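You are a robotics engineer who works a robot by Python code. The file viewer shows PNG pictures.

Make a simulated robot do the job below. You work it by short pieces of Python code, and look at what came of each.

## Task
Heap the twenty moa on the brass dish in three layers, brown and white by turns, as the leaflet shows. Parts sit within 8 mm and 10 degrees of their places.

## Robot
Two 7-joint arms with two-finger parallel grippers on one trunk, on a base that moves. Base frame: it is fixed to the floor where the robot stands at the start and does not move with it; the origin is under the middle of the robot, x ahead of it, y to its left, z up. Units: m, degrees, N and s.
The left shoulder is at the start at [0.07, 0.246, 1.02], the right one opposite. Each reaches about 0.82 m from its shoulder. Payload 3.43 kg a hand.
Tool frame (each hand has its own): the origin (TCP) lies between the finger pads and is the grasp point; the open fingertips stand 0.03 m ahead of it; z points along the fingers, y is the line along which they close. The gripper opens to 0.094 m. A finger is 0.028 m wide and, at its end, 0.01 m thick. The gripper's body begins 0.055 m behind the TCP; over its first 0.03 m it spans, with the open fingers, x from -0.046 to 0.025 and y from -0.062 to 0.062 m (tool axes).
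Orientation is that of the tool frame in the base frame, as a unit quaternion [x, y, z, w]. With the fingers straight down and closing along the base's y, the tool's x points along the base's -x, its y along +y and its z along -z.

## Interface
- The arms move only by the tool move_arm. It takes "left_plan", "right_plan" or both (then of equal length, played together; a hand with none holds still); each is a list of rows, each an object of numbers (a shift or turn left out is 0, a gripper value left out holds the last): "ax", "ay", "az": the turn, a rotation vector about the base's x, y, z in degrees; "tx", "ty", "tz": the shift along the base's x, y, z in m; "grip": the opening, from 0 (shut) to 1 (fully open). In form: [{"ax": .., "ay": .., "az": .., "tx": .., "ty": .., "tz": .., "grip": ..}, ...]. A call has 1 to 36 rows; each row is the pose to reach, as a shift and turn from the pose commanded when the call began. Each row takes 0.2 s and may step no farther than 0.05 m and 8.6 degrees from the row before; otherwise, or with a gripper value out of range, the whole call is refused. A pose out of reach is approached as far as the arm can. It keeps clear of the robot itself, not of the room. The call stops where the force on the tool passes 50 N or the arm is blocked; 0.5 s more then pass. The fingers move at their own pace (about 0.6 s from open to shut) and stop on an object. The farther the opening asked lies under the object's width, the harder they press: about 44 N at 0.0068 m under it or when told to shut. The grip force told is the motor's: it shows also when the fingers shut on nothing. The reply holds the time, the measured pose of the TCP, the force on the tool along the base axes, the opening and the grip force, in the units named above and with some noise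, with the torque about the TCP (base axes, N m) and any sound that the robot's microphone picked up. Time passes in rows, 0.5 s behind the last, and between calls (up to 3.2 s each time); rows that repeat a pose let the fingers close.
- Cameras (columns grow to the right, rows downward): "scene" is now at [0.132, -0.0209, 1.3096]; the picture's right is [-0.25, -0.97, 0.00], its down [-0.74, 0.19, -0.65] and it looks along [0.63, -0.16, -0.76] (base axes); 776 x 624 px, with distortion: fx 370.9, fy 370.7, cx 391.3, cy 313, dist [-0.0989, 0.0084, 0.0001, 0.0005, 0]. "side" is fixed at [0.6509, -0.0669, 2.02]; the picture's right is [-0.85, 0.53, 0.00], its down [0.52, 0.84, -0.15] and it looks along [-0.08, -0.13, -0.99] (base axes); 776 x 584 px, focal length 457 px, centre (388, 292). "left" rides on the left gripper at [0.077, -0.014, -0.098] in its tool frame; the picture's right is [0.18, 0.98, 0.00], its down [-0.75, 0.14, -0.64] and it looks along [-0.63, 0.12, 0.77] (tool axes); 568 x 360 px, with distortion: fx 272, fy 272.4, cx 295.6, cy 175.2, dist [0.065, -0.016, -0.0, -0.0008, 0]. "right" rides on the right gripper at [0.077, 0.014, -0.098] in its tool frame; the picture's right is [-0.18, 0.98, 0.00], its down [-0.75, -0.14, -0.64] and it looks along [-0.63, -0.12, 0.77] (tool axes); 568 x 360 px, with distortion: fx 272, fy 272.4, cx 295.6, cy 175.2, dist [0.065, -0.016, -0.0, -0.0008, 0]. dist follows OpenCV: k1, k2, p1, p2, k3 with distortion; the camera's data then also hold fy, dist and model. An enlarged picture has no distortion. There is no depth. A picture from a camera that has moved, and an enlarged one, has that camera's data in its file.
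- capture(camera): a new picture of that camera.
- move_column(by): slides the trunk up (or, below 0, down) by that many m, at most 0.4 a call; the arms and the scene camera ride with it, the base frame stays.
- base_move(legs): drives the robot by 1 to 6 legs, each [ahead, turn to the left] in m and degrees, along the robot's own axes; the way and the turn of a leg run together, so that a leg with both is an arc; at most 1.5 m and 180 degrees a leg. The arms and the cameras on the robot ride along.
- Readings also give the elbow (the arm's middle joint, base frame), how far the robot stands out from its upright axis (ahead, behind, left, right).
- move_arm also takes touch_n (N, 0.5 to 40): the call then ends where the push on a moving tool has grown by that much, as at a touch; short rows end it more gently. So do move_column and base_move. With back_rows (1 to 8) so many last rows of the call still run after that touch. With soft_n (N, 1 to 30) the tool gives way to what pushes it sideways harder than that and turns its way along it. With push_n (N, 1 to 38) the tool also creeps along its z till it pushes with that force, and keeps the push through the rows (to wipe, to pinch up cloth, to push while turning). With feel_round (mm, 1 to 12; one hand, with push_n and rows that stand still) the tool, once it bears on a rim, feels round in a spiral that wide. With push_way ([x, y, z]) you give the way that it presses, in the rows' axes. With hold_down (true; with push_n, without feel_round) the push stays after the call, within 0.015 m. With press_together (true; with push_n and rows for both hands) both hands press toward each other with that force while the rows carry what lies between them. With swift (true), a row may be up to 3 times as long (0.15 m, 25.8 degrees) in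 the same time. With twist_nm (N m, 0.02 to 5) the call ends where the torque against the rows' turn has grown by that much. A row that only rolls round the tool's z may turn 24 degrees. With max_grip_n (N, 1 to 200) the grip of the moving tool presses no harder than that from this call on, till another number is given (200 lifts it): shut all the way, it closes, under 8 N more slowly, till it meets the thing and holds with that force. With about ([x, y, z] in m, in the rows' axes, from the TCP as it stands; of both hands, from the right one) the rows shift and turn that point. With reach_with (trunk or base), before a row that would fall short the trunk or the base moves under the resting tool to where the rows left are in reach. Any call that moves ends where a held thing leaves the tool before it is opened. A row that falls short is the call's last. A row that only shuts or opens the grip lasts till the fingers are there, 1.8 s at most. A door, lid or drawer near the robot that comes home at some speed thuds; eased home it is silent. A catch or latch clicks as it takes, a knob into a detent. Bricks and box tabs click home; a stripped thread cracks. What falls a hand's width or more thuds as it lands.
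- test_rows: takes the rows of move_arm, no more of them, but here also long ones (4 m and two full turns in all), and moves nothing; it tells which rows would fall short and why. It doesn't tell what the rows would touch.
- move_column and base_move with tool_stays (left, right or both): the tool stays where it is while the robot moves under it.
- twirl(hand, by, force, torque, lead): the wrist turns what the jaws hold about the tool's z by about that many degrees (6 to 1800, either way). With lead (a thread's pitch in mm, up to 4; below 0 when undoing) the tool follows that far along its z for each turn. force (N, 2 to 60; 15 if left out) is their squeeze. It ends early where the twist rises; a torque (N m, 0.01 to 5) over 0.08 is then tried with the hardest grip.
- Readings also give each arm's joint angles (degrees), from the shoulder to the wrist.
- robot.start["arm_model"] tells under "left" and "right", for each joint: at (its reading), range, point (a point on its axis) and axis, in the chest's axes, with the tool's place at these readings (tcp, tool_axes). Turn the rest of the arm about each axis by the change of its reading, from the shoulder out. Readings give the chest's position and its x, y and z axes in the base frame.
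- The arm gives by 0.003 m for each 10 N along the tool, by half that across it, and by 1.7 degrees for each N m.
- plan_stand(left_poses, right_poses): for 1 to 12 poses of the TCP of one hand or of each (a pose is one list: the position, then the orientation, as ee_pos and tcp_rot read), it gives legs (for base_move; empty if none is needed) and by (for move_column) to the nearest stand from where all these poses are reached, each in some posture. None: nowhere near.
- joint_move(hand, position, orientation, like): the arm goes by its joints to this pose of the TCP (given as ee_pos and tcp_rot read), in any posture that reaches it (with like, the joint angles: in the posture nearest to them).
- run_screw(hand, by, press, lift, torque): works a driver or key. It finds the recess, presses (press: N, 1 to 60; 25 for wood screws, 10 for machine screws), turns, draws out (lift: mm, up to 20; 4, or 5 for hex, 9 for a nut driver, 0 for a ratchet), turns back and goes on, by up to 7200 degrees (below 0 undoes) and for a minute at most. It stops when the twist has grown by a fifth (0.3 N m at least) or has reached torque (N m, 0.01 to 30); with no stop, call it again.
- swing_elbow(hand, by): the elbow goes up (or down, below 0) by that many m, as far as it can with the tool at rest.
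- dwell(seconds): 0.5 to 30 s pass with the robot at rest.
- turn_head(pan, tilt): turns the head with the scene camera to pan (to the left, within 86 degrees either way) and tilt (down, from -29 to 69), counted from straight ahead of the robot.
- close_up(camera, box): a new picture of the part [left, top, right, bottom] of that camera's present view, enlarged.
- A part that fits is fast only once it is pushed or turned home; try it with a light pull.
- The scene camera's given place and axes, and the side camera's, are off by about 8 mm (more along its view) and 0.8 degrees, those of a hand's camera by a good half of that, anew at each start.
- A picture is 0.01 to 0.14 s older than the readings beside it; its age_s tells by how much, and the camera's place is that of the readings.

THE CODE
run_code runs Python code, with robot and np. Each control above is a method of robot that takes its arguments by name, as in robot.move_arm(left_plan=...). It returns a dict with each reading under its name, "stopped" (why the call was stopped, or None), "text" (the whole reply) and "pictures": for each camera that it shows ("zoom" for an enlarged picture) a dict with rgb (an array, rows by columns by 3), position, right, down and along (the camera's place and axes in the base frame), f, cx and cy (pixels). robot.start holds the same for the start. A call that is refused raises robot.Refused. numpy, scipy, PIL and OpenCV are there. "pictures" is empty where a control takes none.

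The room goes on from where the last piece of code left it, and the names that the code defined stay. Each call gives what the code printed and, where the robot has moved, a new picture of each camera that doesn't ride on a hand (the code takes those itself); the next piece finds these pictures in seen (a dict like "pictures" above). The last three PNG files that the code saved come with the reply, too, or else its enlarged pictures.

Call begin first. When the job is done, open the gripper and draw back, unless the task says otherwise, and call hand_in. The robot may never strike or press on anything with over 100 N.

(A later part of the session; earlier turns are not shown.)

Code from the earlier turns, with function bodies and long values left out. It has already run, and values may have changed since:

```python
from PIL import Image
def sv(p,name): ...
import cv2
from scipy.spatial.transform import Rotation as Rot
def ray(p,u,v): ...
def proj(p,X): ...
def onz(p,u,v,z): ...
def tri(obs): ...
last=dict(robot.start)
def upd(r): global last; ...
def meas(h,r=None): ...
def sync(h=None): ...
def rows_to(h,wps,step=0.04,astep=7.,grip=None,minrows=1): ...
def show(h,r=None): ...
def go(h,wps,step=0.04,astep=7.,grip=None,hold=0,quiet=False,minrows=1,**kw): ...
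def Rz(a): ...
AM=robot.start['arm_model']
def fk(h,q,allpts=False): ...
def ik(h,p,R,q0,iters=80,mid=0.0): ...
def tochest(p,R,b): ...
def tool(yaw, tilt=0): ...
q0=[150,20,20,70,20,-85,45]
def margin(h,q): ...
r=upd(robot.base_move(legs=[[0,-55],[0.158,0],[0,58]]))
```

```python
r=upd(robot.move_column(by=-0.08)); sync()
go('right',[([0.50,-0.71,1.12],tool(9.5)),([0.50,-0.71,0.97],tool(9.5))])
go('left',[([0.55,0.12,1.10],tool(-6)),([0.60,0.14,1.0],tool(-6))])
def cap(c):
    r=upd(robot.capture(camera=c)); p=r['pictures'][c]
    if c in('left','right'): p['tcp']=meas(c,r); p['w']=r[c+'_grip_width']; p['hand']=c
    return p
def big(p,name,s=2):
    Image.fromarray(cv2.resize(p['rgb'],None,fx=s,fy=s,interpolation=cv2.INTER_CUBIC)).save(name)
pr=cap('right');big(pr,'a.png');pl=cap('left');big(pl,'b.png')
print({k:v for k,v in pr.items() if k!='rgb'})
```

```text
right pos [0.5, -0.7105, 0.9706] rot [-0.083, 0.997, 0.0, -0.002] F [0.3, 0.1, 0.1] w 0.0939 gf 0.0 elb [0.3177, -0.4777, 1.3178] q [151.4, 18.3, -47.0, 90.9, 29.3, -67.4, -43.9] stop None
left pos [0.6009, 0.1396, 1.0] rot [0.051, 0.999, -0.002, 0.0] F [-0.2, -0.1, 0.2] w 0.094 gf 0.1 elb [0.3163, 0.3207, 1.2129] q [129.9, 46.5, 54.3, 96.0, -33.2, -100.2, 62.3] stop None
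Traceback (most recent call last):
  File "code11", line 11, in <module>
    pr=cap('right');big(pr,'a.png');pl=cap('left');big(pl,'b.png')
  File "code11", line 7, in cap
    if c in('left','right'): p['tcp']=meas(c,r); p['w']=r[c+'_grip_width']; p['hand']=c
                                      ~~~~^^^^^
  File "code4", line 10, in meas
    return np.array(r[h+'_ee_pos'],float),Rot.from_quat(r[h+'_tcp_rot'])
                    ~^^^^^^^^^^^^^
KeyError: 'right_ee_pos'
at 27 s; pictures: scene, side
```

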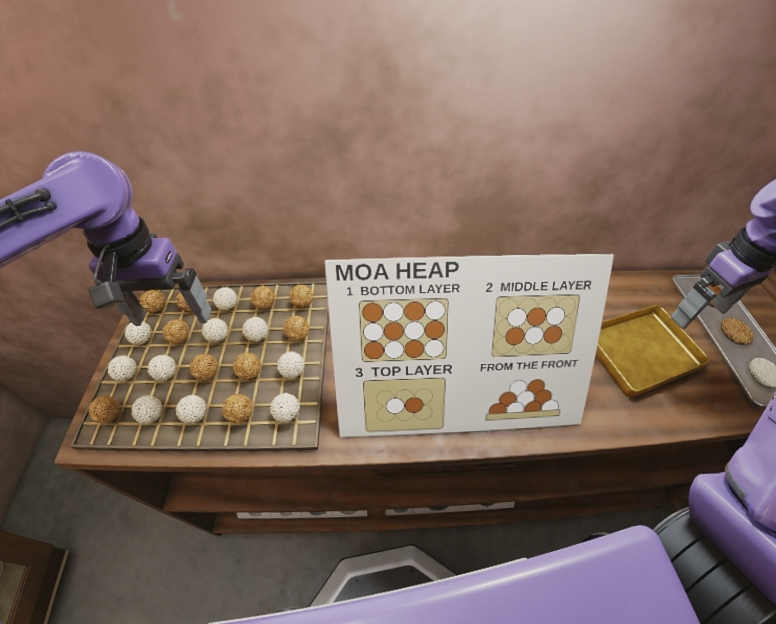

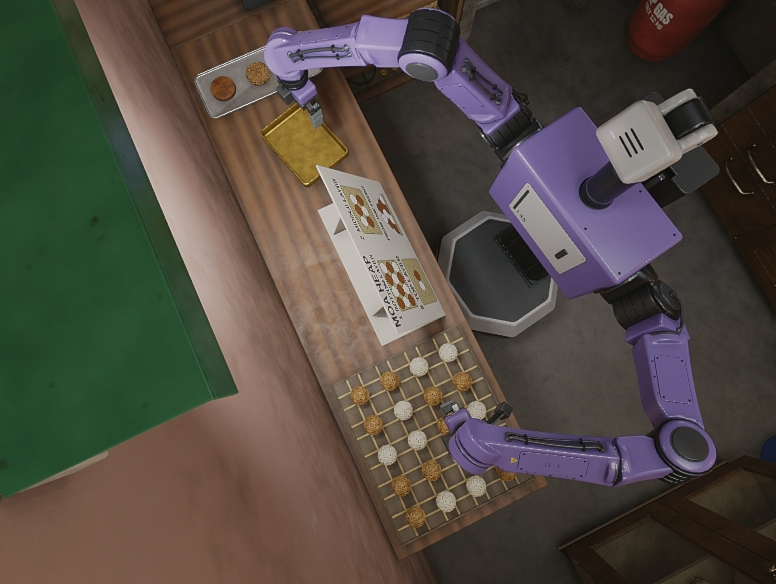

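```python
print(last.keys(),last['text'])
def rd(t=0.5):
    return upd(robot.dwell(seconds=t))
rd()
def cap(c):
    r=robot.capture(camera=c); p=r['pictures'][c]
    if c in('left','right'): p['tcp']=meas(c); p['w']=last[c+'_grip_width']; p['hand']=c
    return p
pr=cap('right');big(pr,'a.png');pl=cap('left');big(pl,'b.png')
print({k:v for k,v in pr.items() if k!='rgb'})
for i in range(5):
    rd(); p=cap('right'); print(last['right_ee_pos'],last['right_tcp_rot'],p['position'],p['along'],p['right'],last['right_ft_force'])
```

```text
dict_keys(['stopped', 'text', 'taken', 'pictures']) taken
{'position': array([ 0.4241, -0.7104,  1.069 ]), 'right': array([ 0.0158,  0.9998, -0.0017]), 'down': array([ 0.769 , -0.0111,  0.6392]), 'along': array([ 0.6391, -0.0113, -0.769 ]), 'f': 272.0, 'cx': 295.6, 'cy': 175.2, 'fy': 272.4, 'dist': array([ 0.065 , -0.016 , -0.    , -0.0008,  0.    ]), 'model': 'radial', 'age_s': 0.031, 'tcp': (array([ 0.4996, -0.7103,  0.972 ]), Rotation.from_matrix(array([[-0.9862, -0.1654, -0.0018],
                            [-0.1654,  0.9862, -0.0022],
                            [ 0.0022, -0.0018, -1.    ]]))), 'w': 0.0939, 'hand': 'right'}
[0.4997, -0.7103, 0.9719] [-0.083, 0.997, -0.001, -0.001] [ 0.4242 -0.7103  1.0689] [ 0.639  -0.0113 -0.7691] [ 0.0158  0.9998 -0.0016] [0.2, 0.2, 0.3]
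[0.4998, -0.7103, 0.9719] [-0.083, 0.997, -0.001, -0.001] [ 0.4242 -0.7103  1.0689] [ 0.639  -0.0113 -0.7691] [ 0.0158  0.9998 -0.0017] [-0.4, -0.8, -0.1]
[0.4998, -0.7103, 0.9719] [-0.083, 0.997, -0.001, -0.001] [ 0.4243 -0.7103  1.0689] [ 0.639  -0.0113 -0.7691] [ 0.0158  0.9998 -0.0017] [-0.6, 0.2, -0.5]
[0.4998, -0.7103, 0.9719] [-0.083, 0.997, -0.001, -0.001] [ 0.4243 -0.7103  1.0689] [ 0.639  -0.0113 -0.7691] [ 0.0158  0.9998 -0.0017] [-0.1, 0.9, -0.6]
[0.4998, -0.7103, 0.9719] [-0.083, 0.997, -0.001, -0.001] [ 0.4243 -0.7103  1.0689] [ 0.639  -0.0113 -0.7691] [ 0.0158  0.9998 -0.0016] [-0.3, 1.0, 0.4]
at 30 s; pictures: scene, side, a.png, b.png
```

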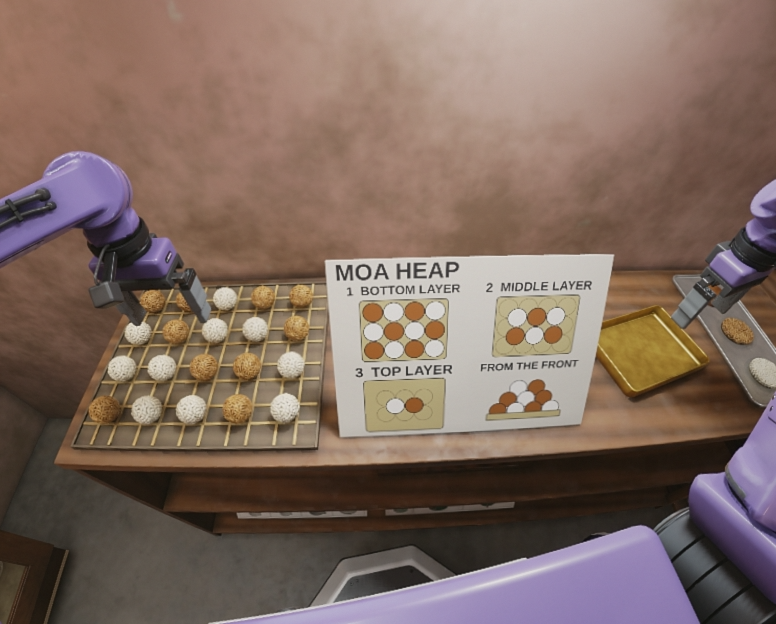

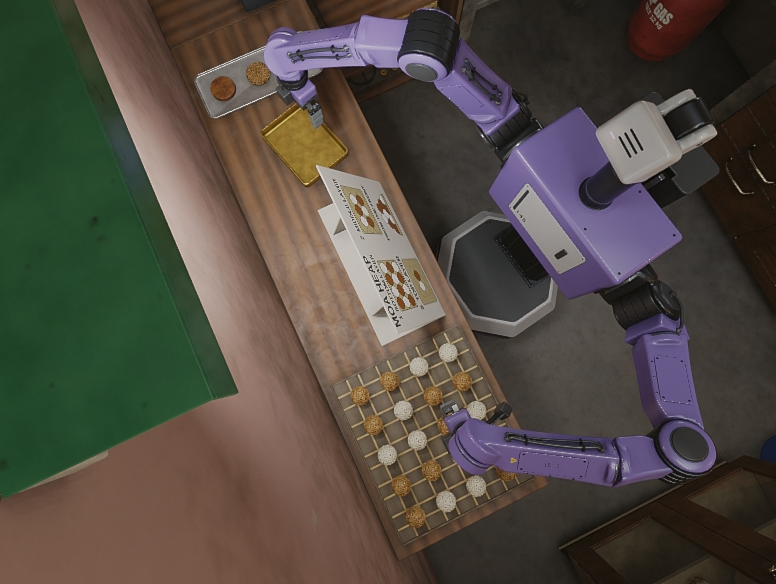

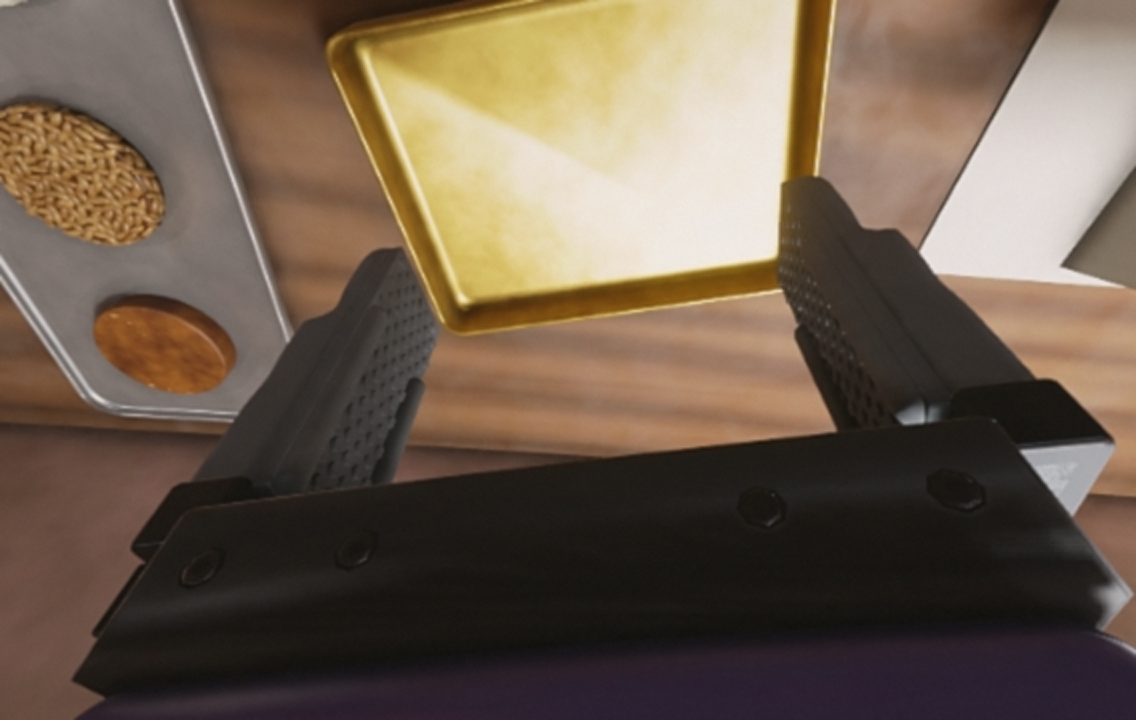

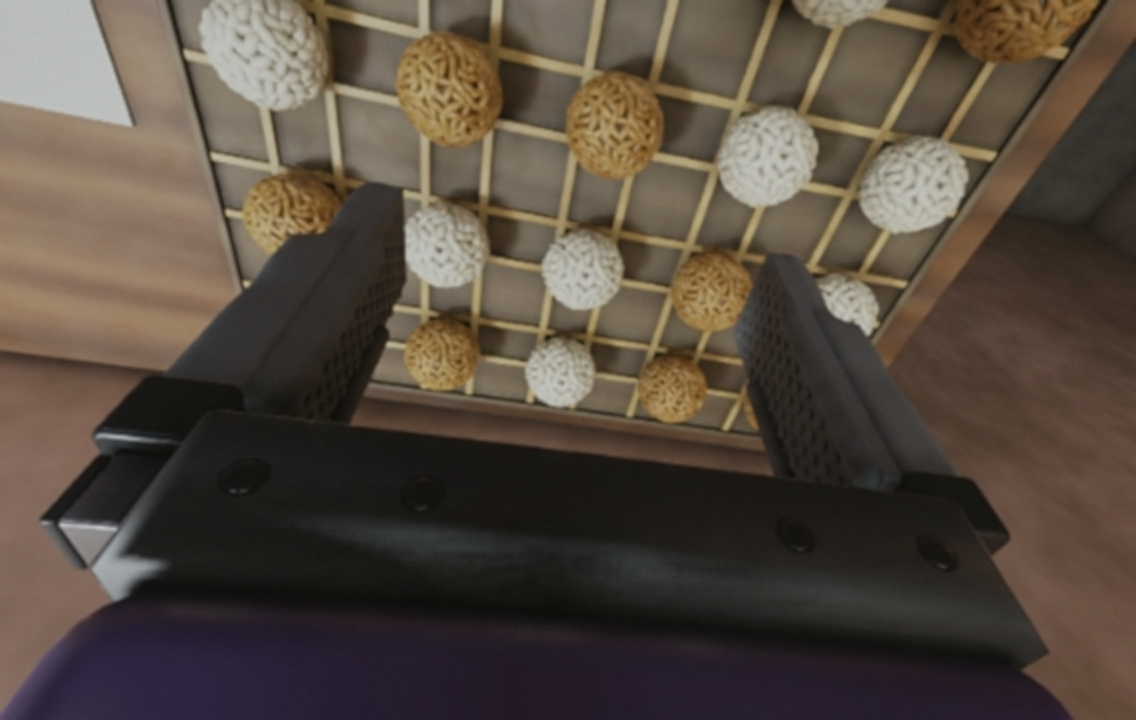

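```python
def view(h,p,R):
    go(h,[(p,R)],hold=2,quiet=True); rd(0.5); pp=cap(h); return pp
VR=[pr];VL=[pl]
C=np.array([0.53,-0.71])
for yaw,d,z,tl in [(9.5,0.08,0.98,0),(-25,0.08,0.99,0),(9.5,0.05,0.92,-15),(40,0.08,0.97,0),(54.5,0.05,0.93,-10),(85,0.08,0.98,0),(54.5,0.11,1.03,0),(54.5,0.02,1.0,-25)]:
    xy=C-d*np.array([np.cos(np.radians(yaw)),np.sin(np.radians(yaw))])
    VR.append(view('right',[*xy,z],tool(yaw,tl))); print(last['right_joint angles'])
def sheet(ps,name,cols=3,s=1):
    ims=[p['rgb'] if isinstance(p,dict) else p for p in ps]
    while len(ims)%cols: ims.append(np.zeros_like(ims[0]))
    im=np.vstack([np.hstack(ims[i:i+cols]) for i in range(0,len(ims),cols)])
    if s!=1: im=cv2.resize(im,None,fx=s,fy=s,interpolation=cv2.INTER_AREA if s<1 else cv2.INTER_CUBIC)
    Image.fromarray(im).save(name)
sheet(VR,'a.png')
for p,yaw,tl in [((0.56,0.06,0.98),-6,0),((0.52,0.08,0.93),-6,0),((0.54,0.20,0.97),-40,0),((0.60,0.26,0.98),-6,10),((0.56,0.12,0.97),35,0),((0.62,0.05,0.98),-6,15),((0.50,0.15,1.04),-6,0),((0.48,0.24,0.95),-6,0)]:
    VL.append(view('left',p,tool(yaw,tl))); print(last['left_joint angles'])
sheet(VL,'b.png')
```

```text
[157.8, 18.0, -52.7, 96.8, 26.6, -66.0, -48.7]
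[154.2, 6.2, -53.9, 104.2, 38.7, -67.0, -18.2]
[138.3, 18.1, -45.7, 86.6, 26.9, -71.8, -38.6]
[158.0, 28.8, -48.3, 85.7, 17.8, -69.2, -72.6]
[147.1, 26.5, -40.9, 85.1, 9.2, -61.5, -78.7]
[153.9, 41.0, -33.6, 66.8, 7.7, -80.8, -103.8]
[158.5, 30.5, -50.5, 73.1, 22.8, -83.0, -85.2]
[141.7, 8.4, -45.0, 85.4, 14.6, -70.0, -72.1]
[130.5, 41.1, 55.1, 106.6, -35.3, -92.1, 72.4]
[129.8, 48.7, 51.1, 117.7, -44.9, -86.6, 74.5]
[130.6, 66.8, 54.8, 111.2, -41.6, -105.4, 30.4]
[132.2, 66.9, 51.4, 100.0, -49.5, -94.5, 48.1]
[135.5, 48.2, 47.3, 108.0, -37.0, -91.4, 105.6]
[125.1, 41.1, 60.0, 104.2, -54.2, -81.7, 72.4]
[144.5, 62.0, 53.1, 116.8, -26.9, -111.8, 75.5]
[142.0, 82.6, 44.7, 121.9, -44.5, -112.9, 65.8]
at 64 s; pictures: scene, side, a.png, b.png
```

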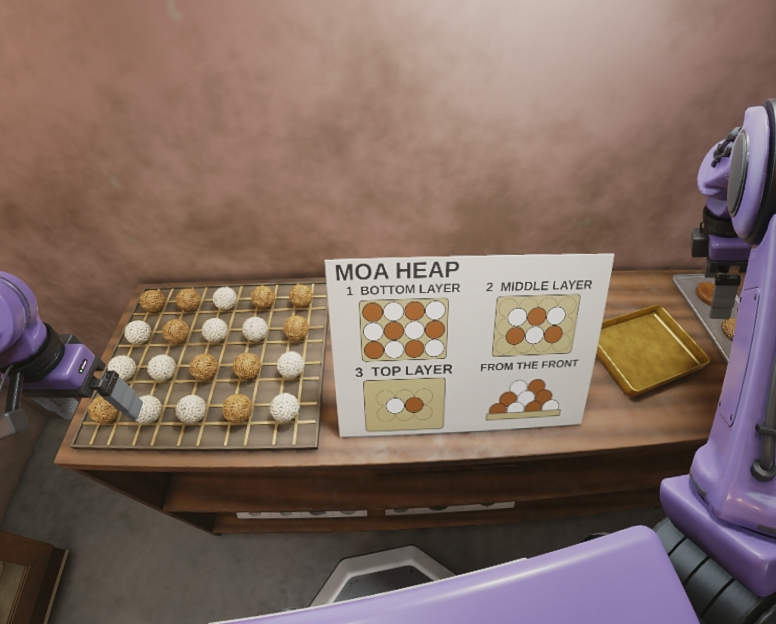

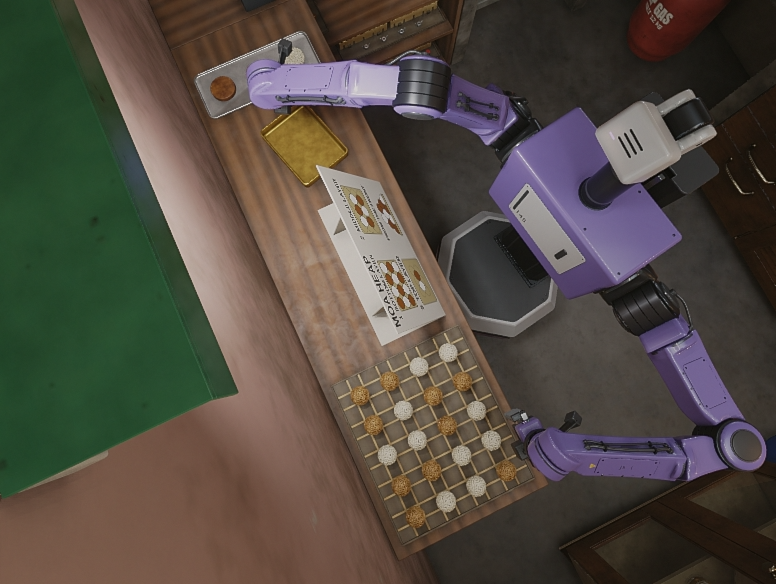

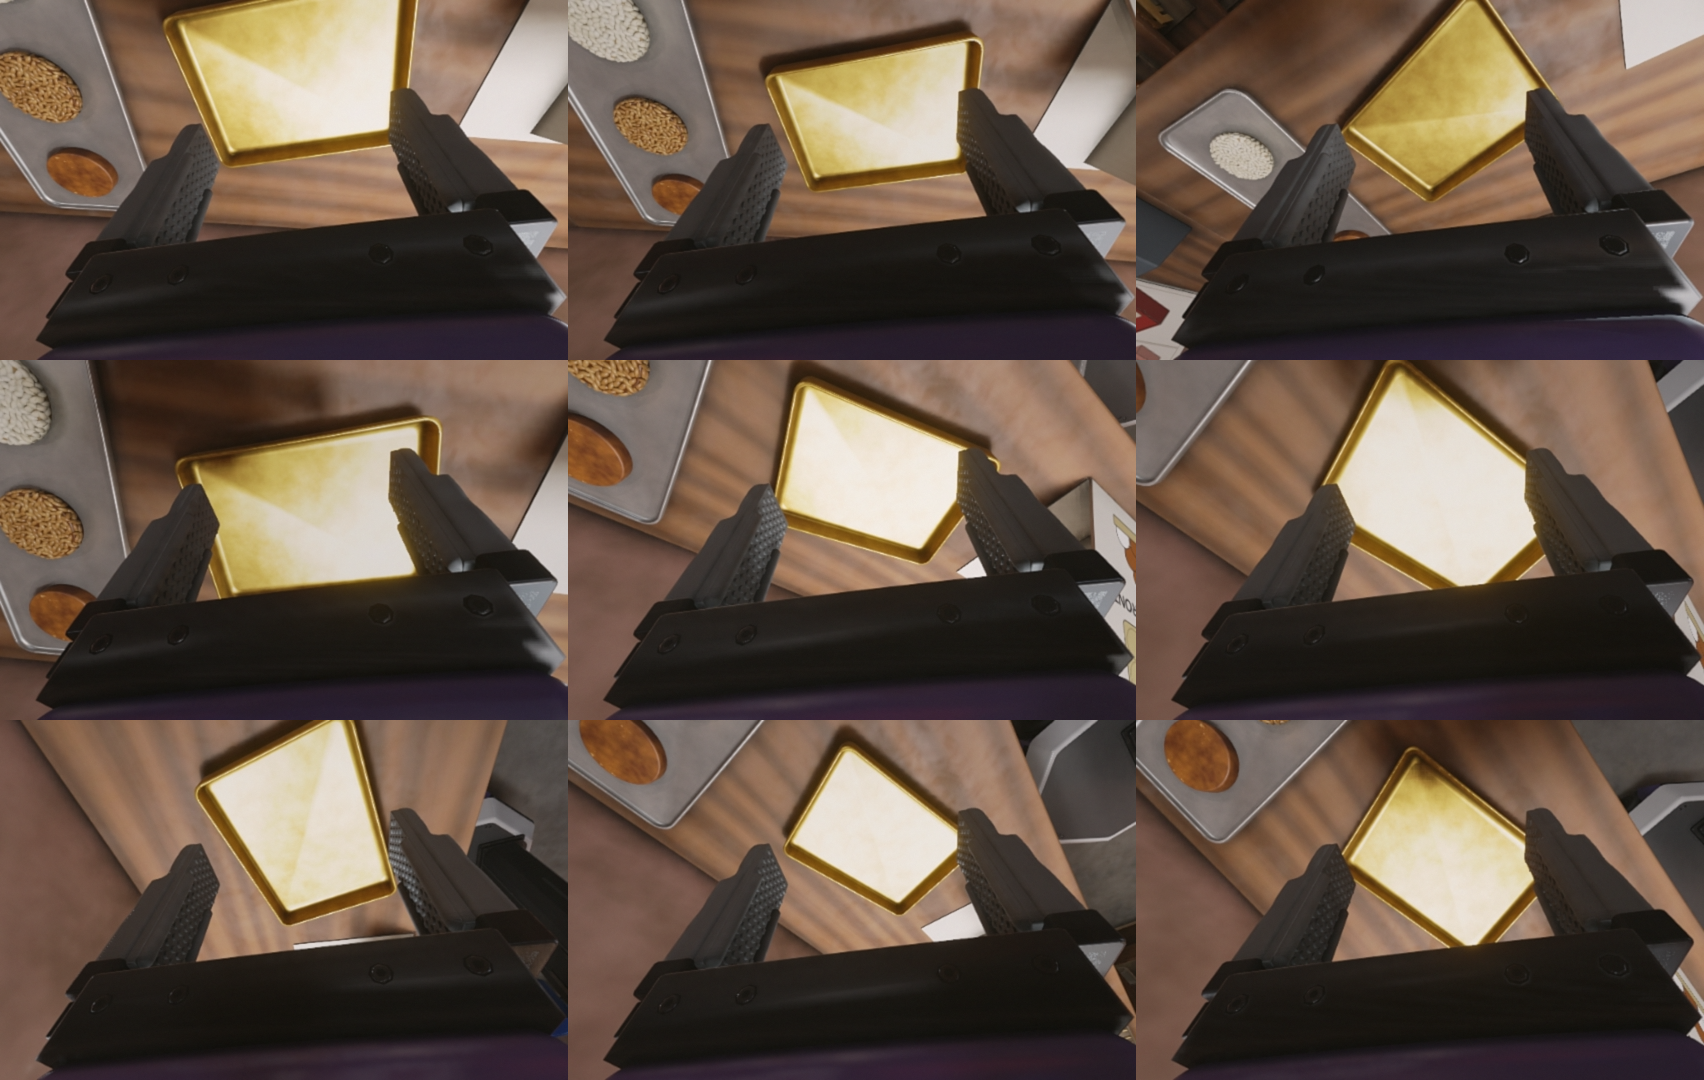

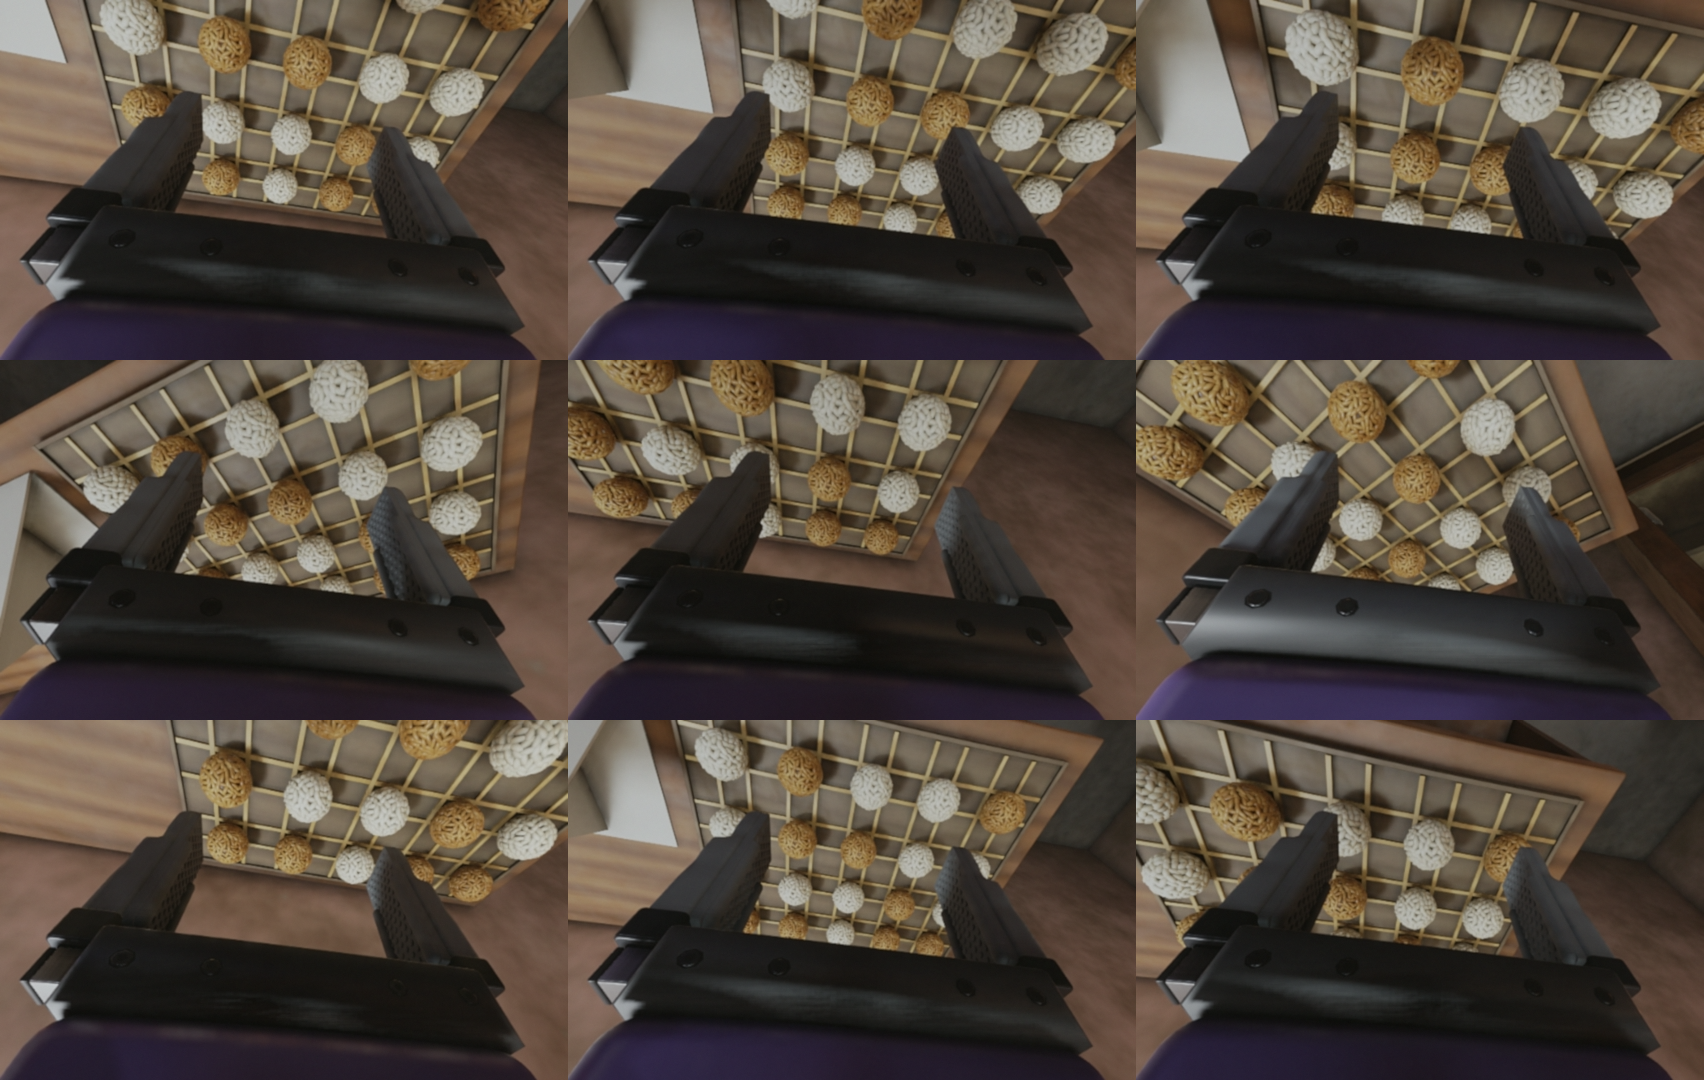

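```python
from scipy.optimize import least_squares
from scipy.ndimage import map_coordinates,gaussian_filter,gaussian_filter1d
CAL={'left':np.zeros(6),'right':np.zeros(6)}
def corr(p,c=None):
    if 'hand' not in p: return p
    c=CAL[p['hand']] if c is None else c
    M=np.array([p['right'],p['down'],p['along']]).T
    U,_,Vt=np.linalg.svd(M); M=U@Vt
    M2=M@Rot.from_rotvec(c[3:]).as_matrix()
    q=dict(p); q['position']=np.array(p['position'])+M@c[:3]; q['right'],q['down'],q['along']=M2.T
    return q
def normpts(p,uv):
    K=np.array([[p['f'],0,p['cx']],[0,p.get('fy',p['f']),p['cy']],[0,0,1.]])
    d=np.array(p['dist'],float) if 'dist' in p else np.zeros(5)
    xy=cv2.undistortPointsIter(np.array(uv,float).reshape(-1,1,2),K,d,None,None,(3,50,1e-9))[:,0]
    v=np.c_[xy,np.ones(len(xy))]; return v/np.linalg.norm(v,axis=1)[:,None]
def wdirs(p,n): return n@np.array([p['right'],p['down'],p['along']])
def gmask(h):
    m=np.ones((360,568),np.uint8)
    if h=='left': poly=[(0,300),(15,255),(45,205),(72,183),(140,113),(180,88),(205,90),(206,150),(192,205),(375,228),(364,160),(383,123),(402,125),(482,235),(510,262),(530,330),(568,360),(0,360)]
    else: poly=[(0,360),(30,335),(62,270),(85,238),(150,155),(186,120),(205,122),(222,165),(200,238),(410,207),(386,140),(387,87),(415,85),(450,112),(490,185),(535,187),(568,225),(568,360)]
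    cv2.fillPoly(m,[np.array(poly,np.int32)],0); m[:3]=0;m[:,:3]=0;m[:,-3:]=0
    return cv2.erode(m,np.ones((5,5),np.uint8))
GM={h:gmask(h) for h in('left','right')}
def feat(p,col):
    key='_f'+col
    if key not in p:
        im=p['rgb'].astype(float)
        p[key]=gaussian_filter(im[...,2] if col=='W' else im[...,0]-im[...,2],0.6)
    return p[key]
def sil(pc,X,rs,n=48):
    d=X-pc['position'];D=np.linalg.norm(d);d=d/D
    a=np.cross(d,pc['down']);a/=np.linalg.norm(a);b=np.cross(d,a)
    th=np.arange(n)*2*np.pi/n; e=np.cos(th)[:,None]*a+np.sin(th)[:,None]*b
    al=np.arcsin(np.clip(np.atleast_1d(rs)/D,0,.99))
    P=pc['position']+np.cos(al)[None,:,None]*d+np.sin(al)[None,:,None]*e[:,None,:]
    return proj(pc,P.reshape(-1,3)).reshape(n,len(al),2)
def edges(p,X,R,col,w=0.008,mask=None,thr=12):
    pc=corr(p)
    if (X-pc['position'])@pc['along']<0.05: return np.zeros((0,2))
    rs=np.arange(R-w-0.003,R+w+0.003,0.0004); uv=sil(pc,X,rs)
    F=feat(p,col); H,W=F.shape; out=[]
    if mask is None: mask=GM[p['hand']] if 'hand' in p else np.ones((H,W),np.uint8)
    for L in uv:
        if L[:,0].min()<1 or L[:,1].min()<1 or L[:,0].max()>W-2 or L[:,1].max()>H-2: continue
        if mask[L[:,1].round().astype(int),L[:,0].round().astype(int)].min()==0: continue
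        v=map_coordinates(F,[L[:,1],L[:,0]],order=1)
        k=7; cs=np.r_[0,np.cumsum(v)]; i=np.arange(k,len(v)-k+1)
        g=((cs[i]-cs[i-k])-(cs[i+k]-cs[i]))/k
        j=g.argmax()
        if g[j]<thr or j==0 or j==len(g)-1: continue
        out.append((L[i[j]-1]+L[i[j]])/2)
    return np.array(out).reshape(-1,2)
def sres(pc,n,X,R):
    d=wdirs(pc,n); v=X-pc['position']
    return np.linalg.norm(np.cross(d,v),axis=1)-R
# rack: row i from front (0) to back (3), col j from right (0) to left (4)
COL=["WBWWB","WBBWW","BWWBW","BBWBB"]
FR,FL,BR=np.array([.506,0,.818]),np.array([.541,.322,.818]),np.array([.759,-.025,.818])
RK={(i,j):FR+(BR-FR)*i/3+(FL-FR)*j/4 for i in range(4) for j in range(5)}
RB=0.023
keys=list(RK)
for it,(w,free) in enumerate([(0.010,0),(0.008,0),(0.006,1),(0.004,1),(0.003,1)]):
    obs=[]
    for vi,p in enumerate(VL):
        for ki,k in enumerate(keys):
            e=edges(p,RK[k],RB,COL[k[0]][k[1]],w)
            if len(e)>=16: obs.append((vi,ki,normpts(p,e)))
    def f(x):
        pcs=[corr(p,x[:6]*free) for p in VL]; X=x[7:].reshape(-1,3)
        return np.concatenate([sres(pcs[vi],n,X[ki],x[6]) for vi,ki,n in obs]+[x[:3]*0.1,x[3:6]*0.1,(X[:,2]-X[:,2].mean())*1.0])*1000
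    s=least_squares(f,np.r_[CAL['left'],RB,np.concatenate([RK[k] for k in keys])],loss='cauchy',f_scale=1.0 if it>1 else 2.,x_scale=0.001,max_nfev=25)
    CAL['left']=s.x[:6]*free;RB=s.x[6]
    for ki,k in enumerate(keys): RK[k]=s.x[7+3*ki:10+3*ki]
    print(len(obs),np.median(np.abs(s.fun)),CAL['left'][:3]*1000,np.degrees(CAL['left'][3:]),RB)
for k in keys: print(k,COL[k[0]][k[1]],RK[k])
def draw(p,balls,R,s=2):
    im=cv2.resize(p['rgb'],None,fx=s,fy=s,interpolation=cv2.INTER_CUBIC); pc=corr(p)
    for X in balls:
        if (X-pc['position'])@pc['along']<0.05: continue
        uv=(sil(pc,np.array(X),R,36)[:,0]+.5)*s-.5
        for u in uv:
            if abs(u).max()<5000: cv2.circle(im,tuple(int(round(a)) for a in u),1,(0,255,255),-1)
    return im
Image.fromarray(draw(VL[2],RK.values(),RB)).save('a.png')
```

```text
93 0.7218674295864682 [0. 0. 0.] [0. 0. 0.] 0.024072681762721017
94 0.7437965971973347 [0. 0. 0.] [0. 0. 0.] 0.024054539988800167
98 0.5342162894772482 [6.135  2.7953 0.2476] [ 0.5243 -0.5156 -0.1764] 0.024072981640589994
98 0.44242737993935993 [6.0407 2.9668 0.1854] [ 0.5344 -0.4782 -0.1669] 0.024066565057409433
97 0.5636547308414015 [5.9591 3.1556 0.1384] [ 0.5566 -0.4616 -0.1517] 0.024066453667998516
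(0, 0) W [0.5091 0.0021 0.8131]
(0, 1) B [0.5182 0.0838 0.8145]
(0, 2) W [0.5279 0.1649 0.8117]
(0, 3) W [0.5378 0.2462 0.8108]
(0, 4) B [0.5466 0.3263 0.8123]
(1, 0) W [ 0.5919 -0.0069  0.816 ]
(1, 1) B [0.6018 0.074  0.8141]
(1, 2) B [0.6119 0.1546 0.8124]
(1, 3) W [0.6214 0.2358 0.8115]
(1, 4) W [0.6318 0.3175 0.8098]
(2, 0) B [ 0.6752 -0.0165  0.8161]
(2, 1) W [0.6857 0.0635 0.8139]
(2, 2) W [0.6969 0.1449 0.8111]
(2, 3) B [0.7056 0.2253 0.8116]
(2, 4) W [0.7164 0.3076 0.8094]
(3, 0) B [ 0.758  -0.0262  0.8166]
(3, 1) B [0.7714 0.0529 0.8122]
(3, 2) W [0.7802 0.1343 0.8122]
(3, 3) B [0.7887 0.215  0.8125]
(3, 4) B [0.801  0.2964 0.81  ]
at 64 s; pictures: a.png
```

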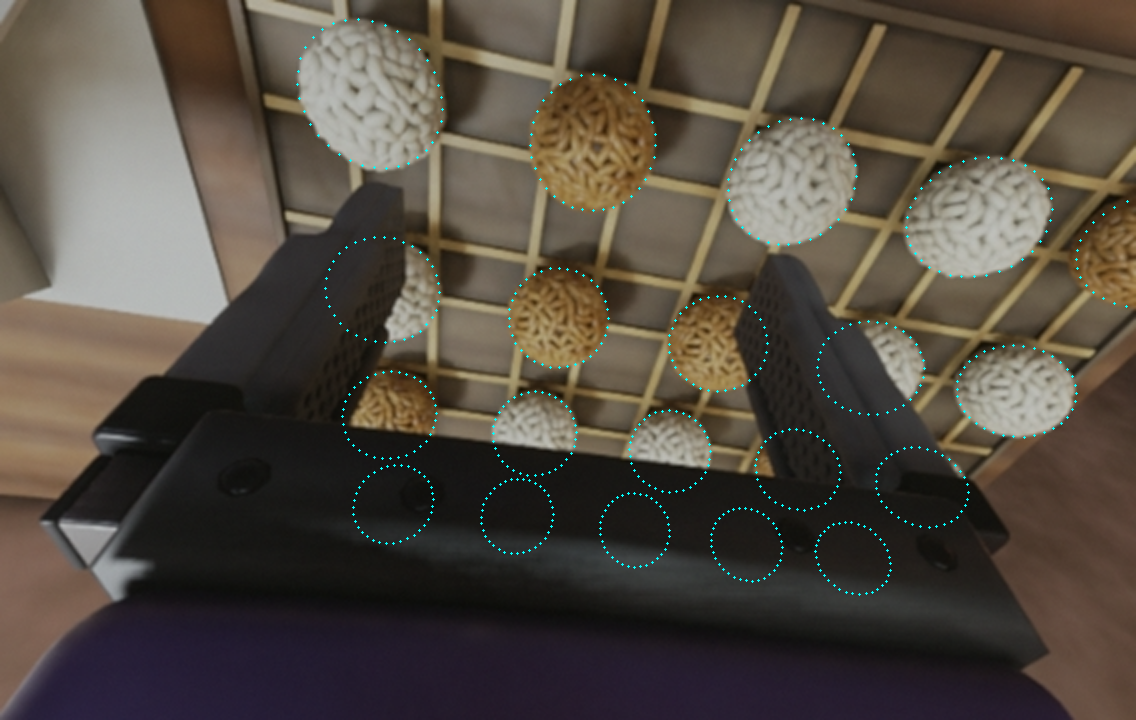

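```python
def dframe(D):
    a=np.radians(D[2]); return np.array([np.cos(a),np.sin(a),0]),np.array([-np.sin(a),np.cos(a),0])  # back, left
# D = cx,cy,yaw,halfdepth,halfwidth,ztop
D=np.array([0.53,-0.71,9.5,0.076,0.101,0.81])
def sides(D):
    eb,el=dframe(D); c=np.array([D[0],D[1],D[5]])
    return [(c+eb*D[3],eb,el,D[4]),(c-eb*D[3],-eb,el,D[4]),(c+el*D[4],el,eb,D[3]),(c-el*D[4],-el,eb,D[3])]
def dedges(p,D,w):
    pc=corr(p); im=p['rgb'].astype(float); F=gaussian_filter((im[...,1]-im[...,2])/(im[...,0]+20)*200,0.5); out=[]
    mask=GM[p['hand']]
    for si,(m,n,t,hl) in enumerate(sides(D)):
        if (pc['position']-m)@n>-0.005: continue
        for s in np.linspace(-hl+0.016,hl-0.016,30):
            rs=np.arange(-w-0.002,w+0.002,0.0003); L=proj(pc,m+s*t+rs[:,None]*n)
            if L[:,0].min()<1 or L[:,1].min()<1 or L[:,0].max()>566 or L[:,1].max()>358: continue
            if mask[L[:,1].round().astype(int),L[:,0].round().astype(int)].min()==0: continue
            v=map_coordinates(F,[L[:,1],L[:,0]],order=1)
            k=6; cs=np.r_[0,np.cumsum(v)]; i=np.arange(k,len(v)-k+1)
            g=((cs[i]-cs[i-k])-(cs[i+k]-cs[i]))/k; j=g.argmax()
            if g[j]<10 or j==0 or j==len(g)-1: continue
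            out.append((si,*((L[i[j]-1]+L[i[j]])/2)))
    return np.array(out)
def fitdish(V,D,sched,Dfix=None):
  for w,free in sched:
    ob=[dedges(p,D,w) for p in V]; ns=[normpts(p,o[:,1:]) for p,o in zip(V,ob)]
    def f(x):
        sd_=sides(x[6:]*[1,1,100,1,1,1]); res=[]
        for p,o,n in zip(V,ob,ns):
            pc=corr(p,x[:6] if free else None); d=wdirs(pc,n)
            for si,(m,nn,t,hl) in enumerate(sd_):
                dd=d[o[:,0]==si]
                if len(dd)==0: continue
                c=np.cross(dd,t); c/=np.linalg.norm(c,axis=1)[:,None]
                res.append(c@(m-pc['position']))
        if Dfix is not None: res.append((x[9:]-Dfix)*100)
        return np.concatenate(res+[x[:3]*0.15,x[3:6]*0.1])*1000
    s=least_squares(f,np.r_[CAL['right'],D/[1,1,100,1,1,1]],loss='cauchy',f_scale=0.7,x_scale=0.001,max_nfev=40)
    if free: CAL['right']=s.x[:6]
    D=s.x[6:]*[1,1,100,1,1,1]
    print(len(s.fun),np.median(np.abs(s.fun)).round(3),CAL['right'][:3]*1000,np.degrees(CAL['right'][3:]),D)
  return D
D=fitdish(VR,D,[(0.012,0),(0.008,0),(0.006,1),(0.004,1),(0.003,1)])
def drawdish(p,D,s=2,im=None):
    if im is None: im=cv2.resize(p['rgb'],None,fx=s,fy=s,interpolation=cv2.INTER_CUBIC)
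    pc=corr(p)
    for m,n,t,hl in sides(D):
        for u in (proj(pc,m+np.linspace(-hl,hl,25)[:,None]*t)+.5)*s-.5:
            if abs(u).max()<5000: cv2.circle(im,tuple(int(round(a)) for a in u),1,(0,0,255),-1)
    if 'hand' in p:
        P,R=p['tcp']
        for sy in(-1,1):
            for sx in(-1,1):
                for dy in(0,0.01):
                    u=(proj(pc,P+R.apply([sx*0.014,sy*(p['w']/2+dy),0.03]))[0]+.5)*s-.5
                    cv2.circle(im,tuple(int(round(a)) for a in u),2,(255,0,0),-1)
    return im
sheet([drawdish(VR[1],D)[:480],drawdish(VR[6],D)[:480],drawdish(VL[2],D)[:480]],'a.png',cols=1)
```

```text
450 0.601 [0. 0. 0.] [0. 0. 0.] [ 0.5339 -0.709   8.8254  0.0784  0.1043  0.8058]
475 0.631 [0. 0. 0.] [0. 0. 0.] [ 0.5341 -0.7089  8.8128  0.0785  0.1046  0.8053]
485 0.35 [ 2.2533  5.1199 -6.2058] [ 0.0126 -0.6957  0.8964] [ 0.5352 -0.709   7.6154  0.0789  0.105   0.8122]
506 0.359 [ 2.4305  4.8945 -5.28  ] [ 0.0341 -0.7024  0.815 ] [ 0.5351 -0.709   7.6784  0.0787  0.1047  0.812 ]
495 0.284 [ 2.5611  4.6707 -5.0852] [ 0.0264 -0.7263  0.796 ] [ 0.5352 -0.709   7.6981  0.0787  0.1046  0.8116]
at 64 s; pictures: a.png
```

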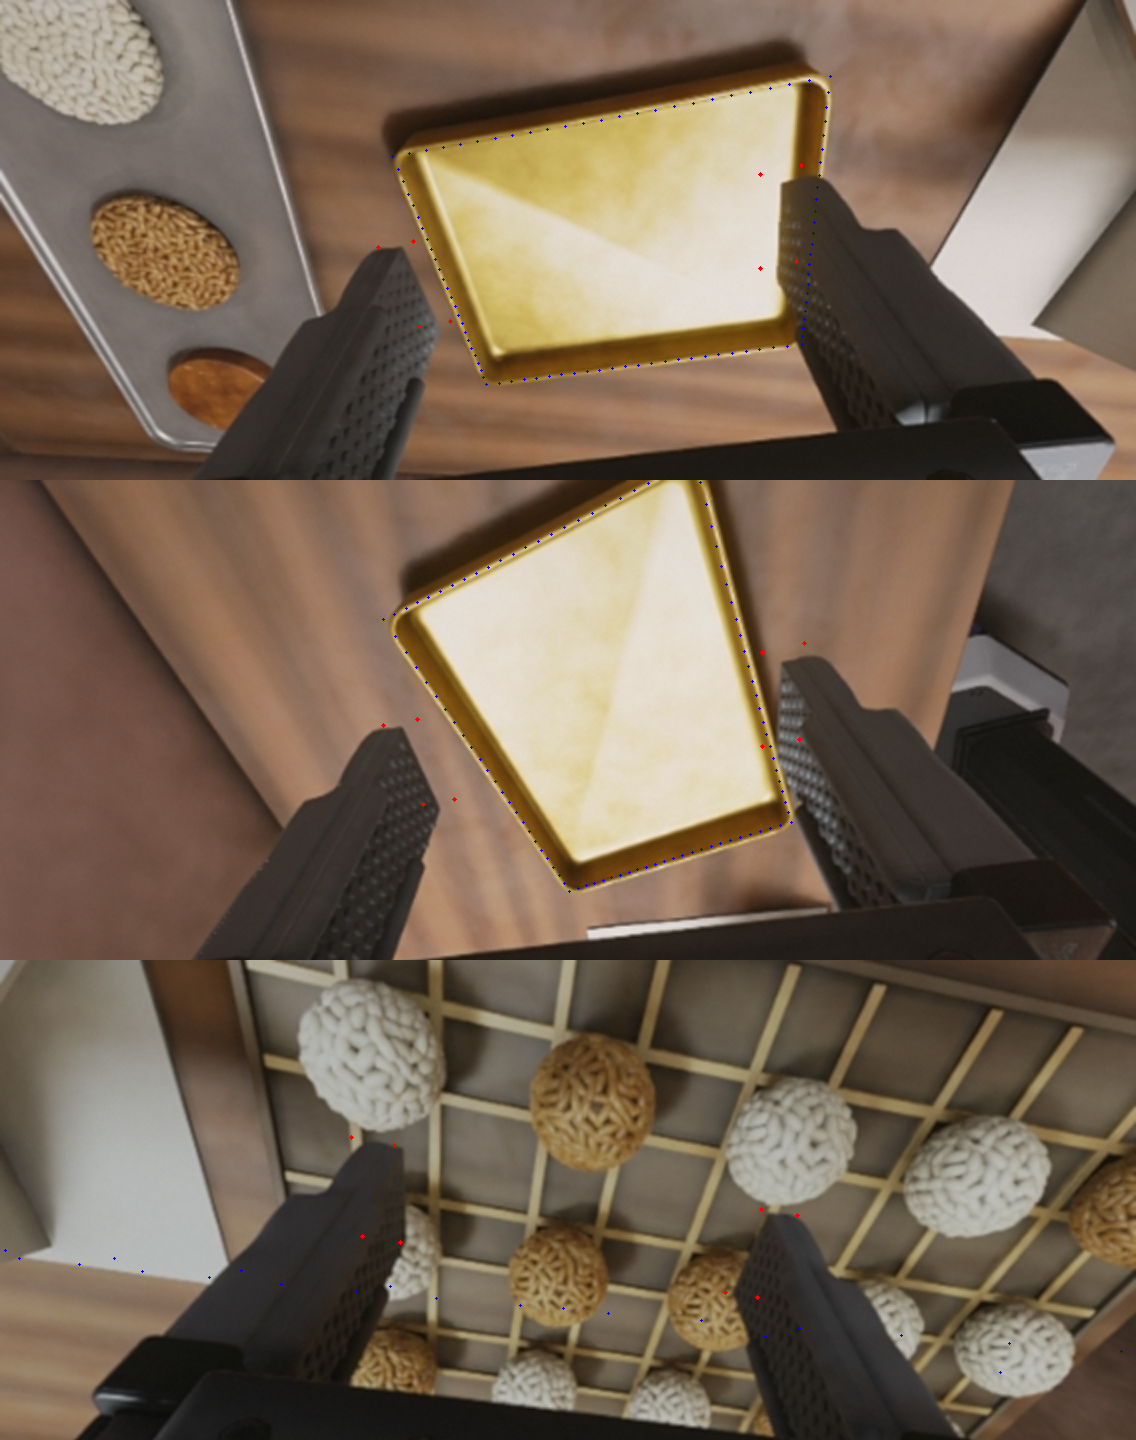

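```python
def zoom(c,box):
    p=robot.close_up(camera=c,box=list(map(float,box)))['pictures']['zoom']
    if c in('left','right'): p['tcp']=meas(c); p['w']=last[c+'_grip_width']; p['hand']=c; p['zoom']=True
    return p
def grip(h,w,n=1,**kw):
    r=upd(robot.move_arm(**{h+'_plan':[dict(grip=float(np.clip(w/0.094,0,1)))]*n},**kw)); return r
go('right',[([0.50,-0.73,0.90],tool(20,-10))],hold=2)
go('left',[([0.60,0.10,1.05],tool(-6,0)),([0.64,0.06,1.08],tool(-6,40))],hold=2)
FZ={'left':[],'right':[]}
for w in(0.094,0.048,0.01):
    for h in FZ: grip(h,w)
    rd(0.5)
    for h in FZ:
        FZ[h].append([zoom(h,b) for b in ([170,75,300,180],[290,75,420,180])]); print(h,last[h+'_grip_width'])
print({k:v for k,v in FZ['right'][0][0].items() if k!='rgb'})
sheet(sum(FZ['right'],[]),'a.png',cols=2)
sheet(sum(FZ['left'],[]),'b.png',cols=2)
```

```text
right pos [0.5021, -0.7285, 0.8994] rot [-0.174, 0.981, -0.015, -0.088] F [0.9, 0.3, 0.6] w 0.0939 gf 0.1 elb [0.3733, -0.4833, 1.263] q [135.2, 19.9, -45.3, 84.0, 30.2, -66.1, -53.4] stop None
left pos [0.6387, 0.0616, 1.0796] rot [0.052, 0.939, -0.021, 0.341] F [0.5, -0.6, 0.3] w 0.094 gf 0.0 elb [0.2991, 0.3275, 1.2313] q [135.2, 49.2, 61.9, 113.0, -73.5, -72.4, 76.7] stop None
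left 0.094
right 0.0939
left 0.0482
right 0.048
left 0.0103
right 0.0096
{'position': array([ 0.442 , -0.7362,  1.0094]), 'right': array([-0.1696,  0.9851, -0.0301]), 'down': array([0.8529, 0.162 , 0.4963]), 'along': array([ 0.4938,  0.0585, -0.8676]), 'f': 934.6, 'cx': 489.1, 'cy': 340.9, 'age_s': 0.039, 'tcp': (array([ 0.5022, -0.7285,  0.8994]), Rotation.from_matrix(array([[-0.924 , -0.3438, -0.1673],
                            [-0.3385,  0.939 , -0.06  ],
                            [ 0.1778,  0.0012, -0.9841]]))), 'w': 0.0939, 'hand': 'right', 'zoom': True}
at 73 s; pictures: scene, side, a.png, b.png
```

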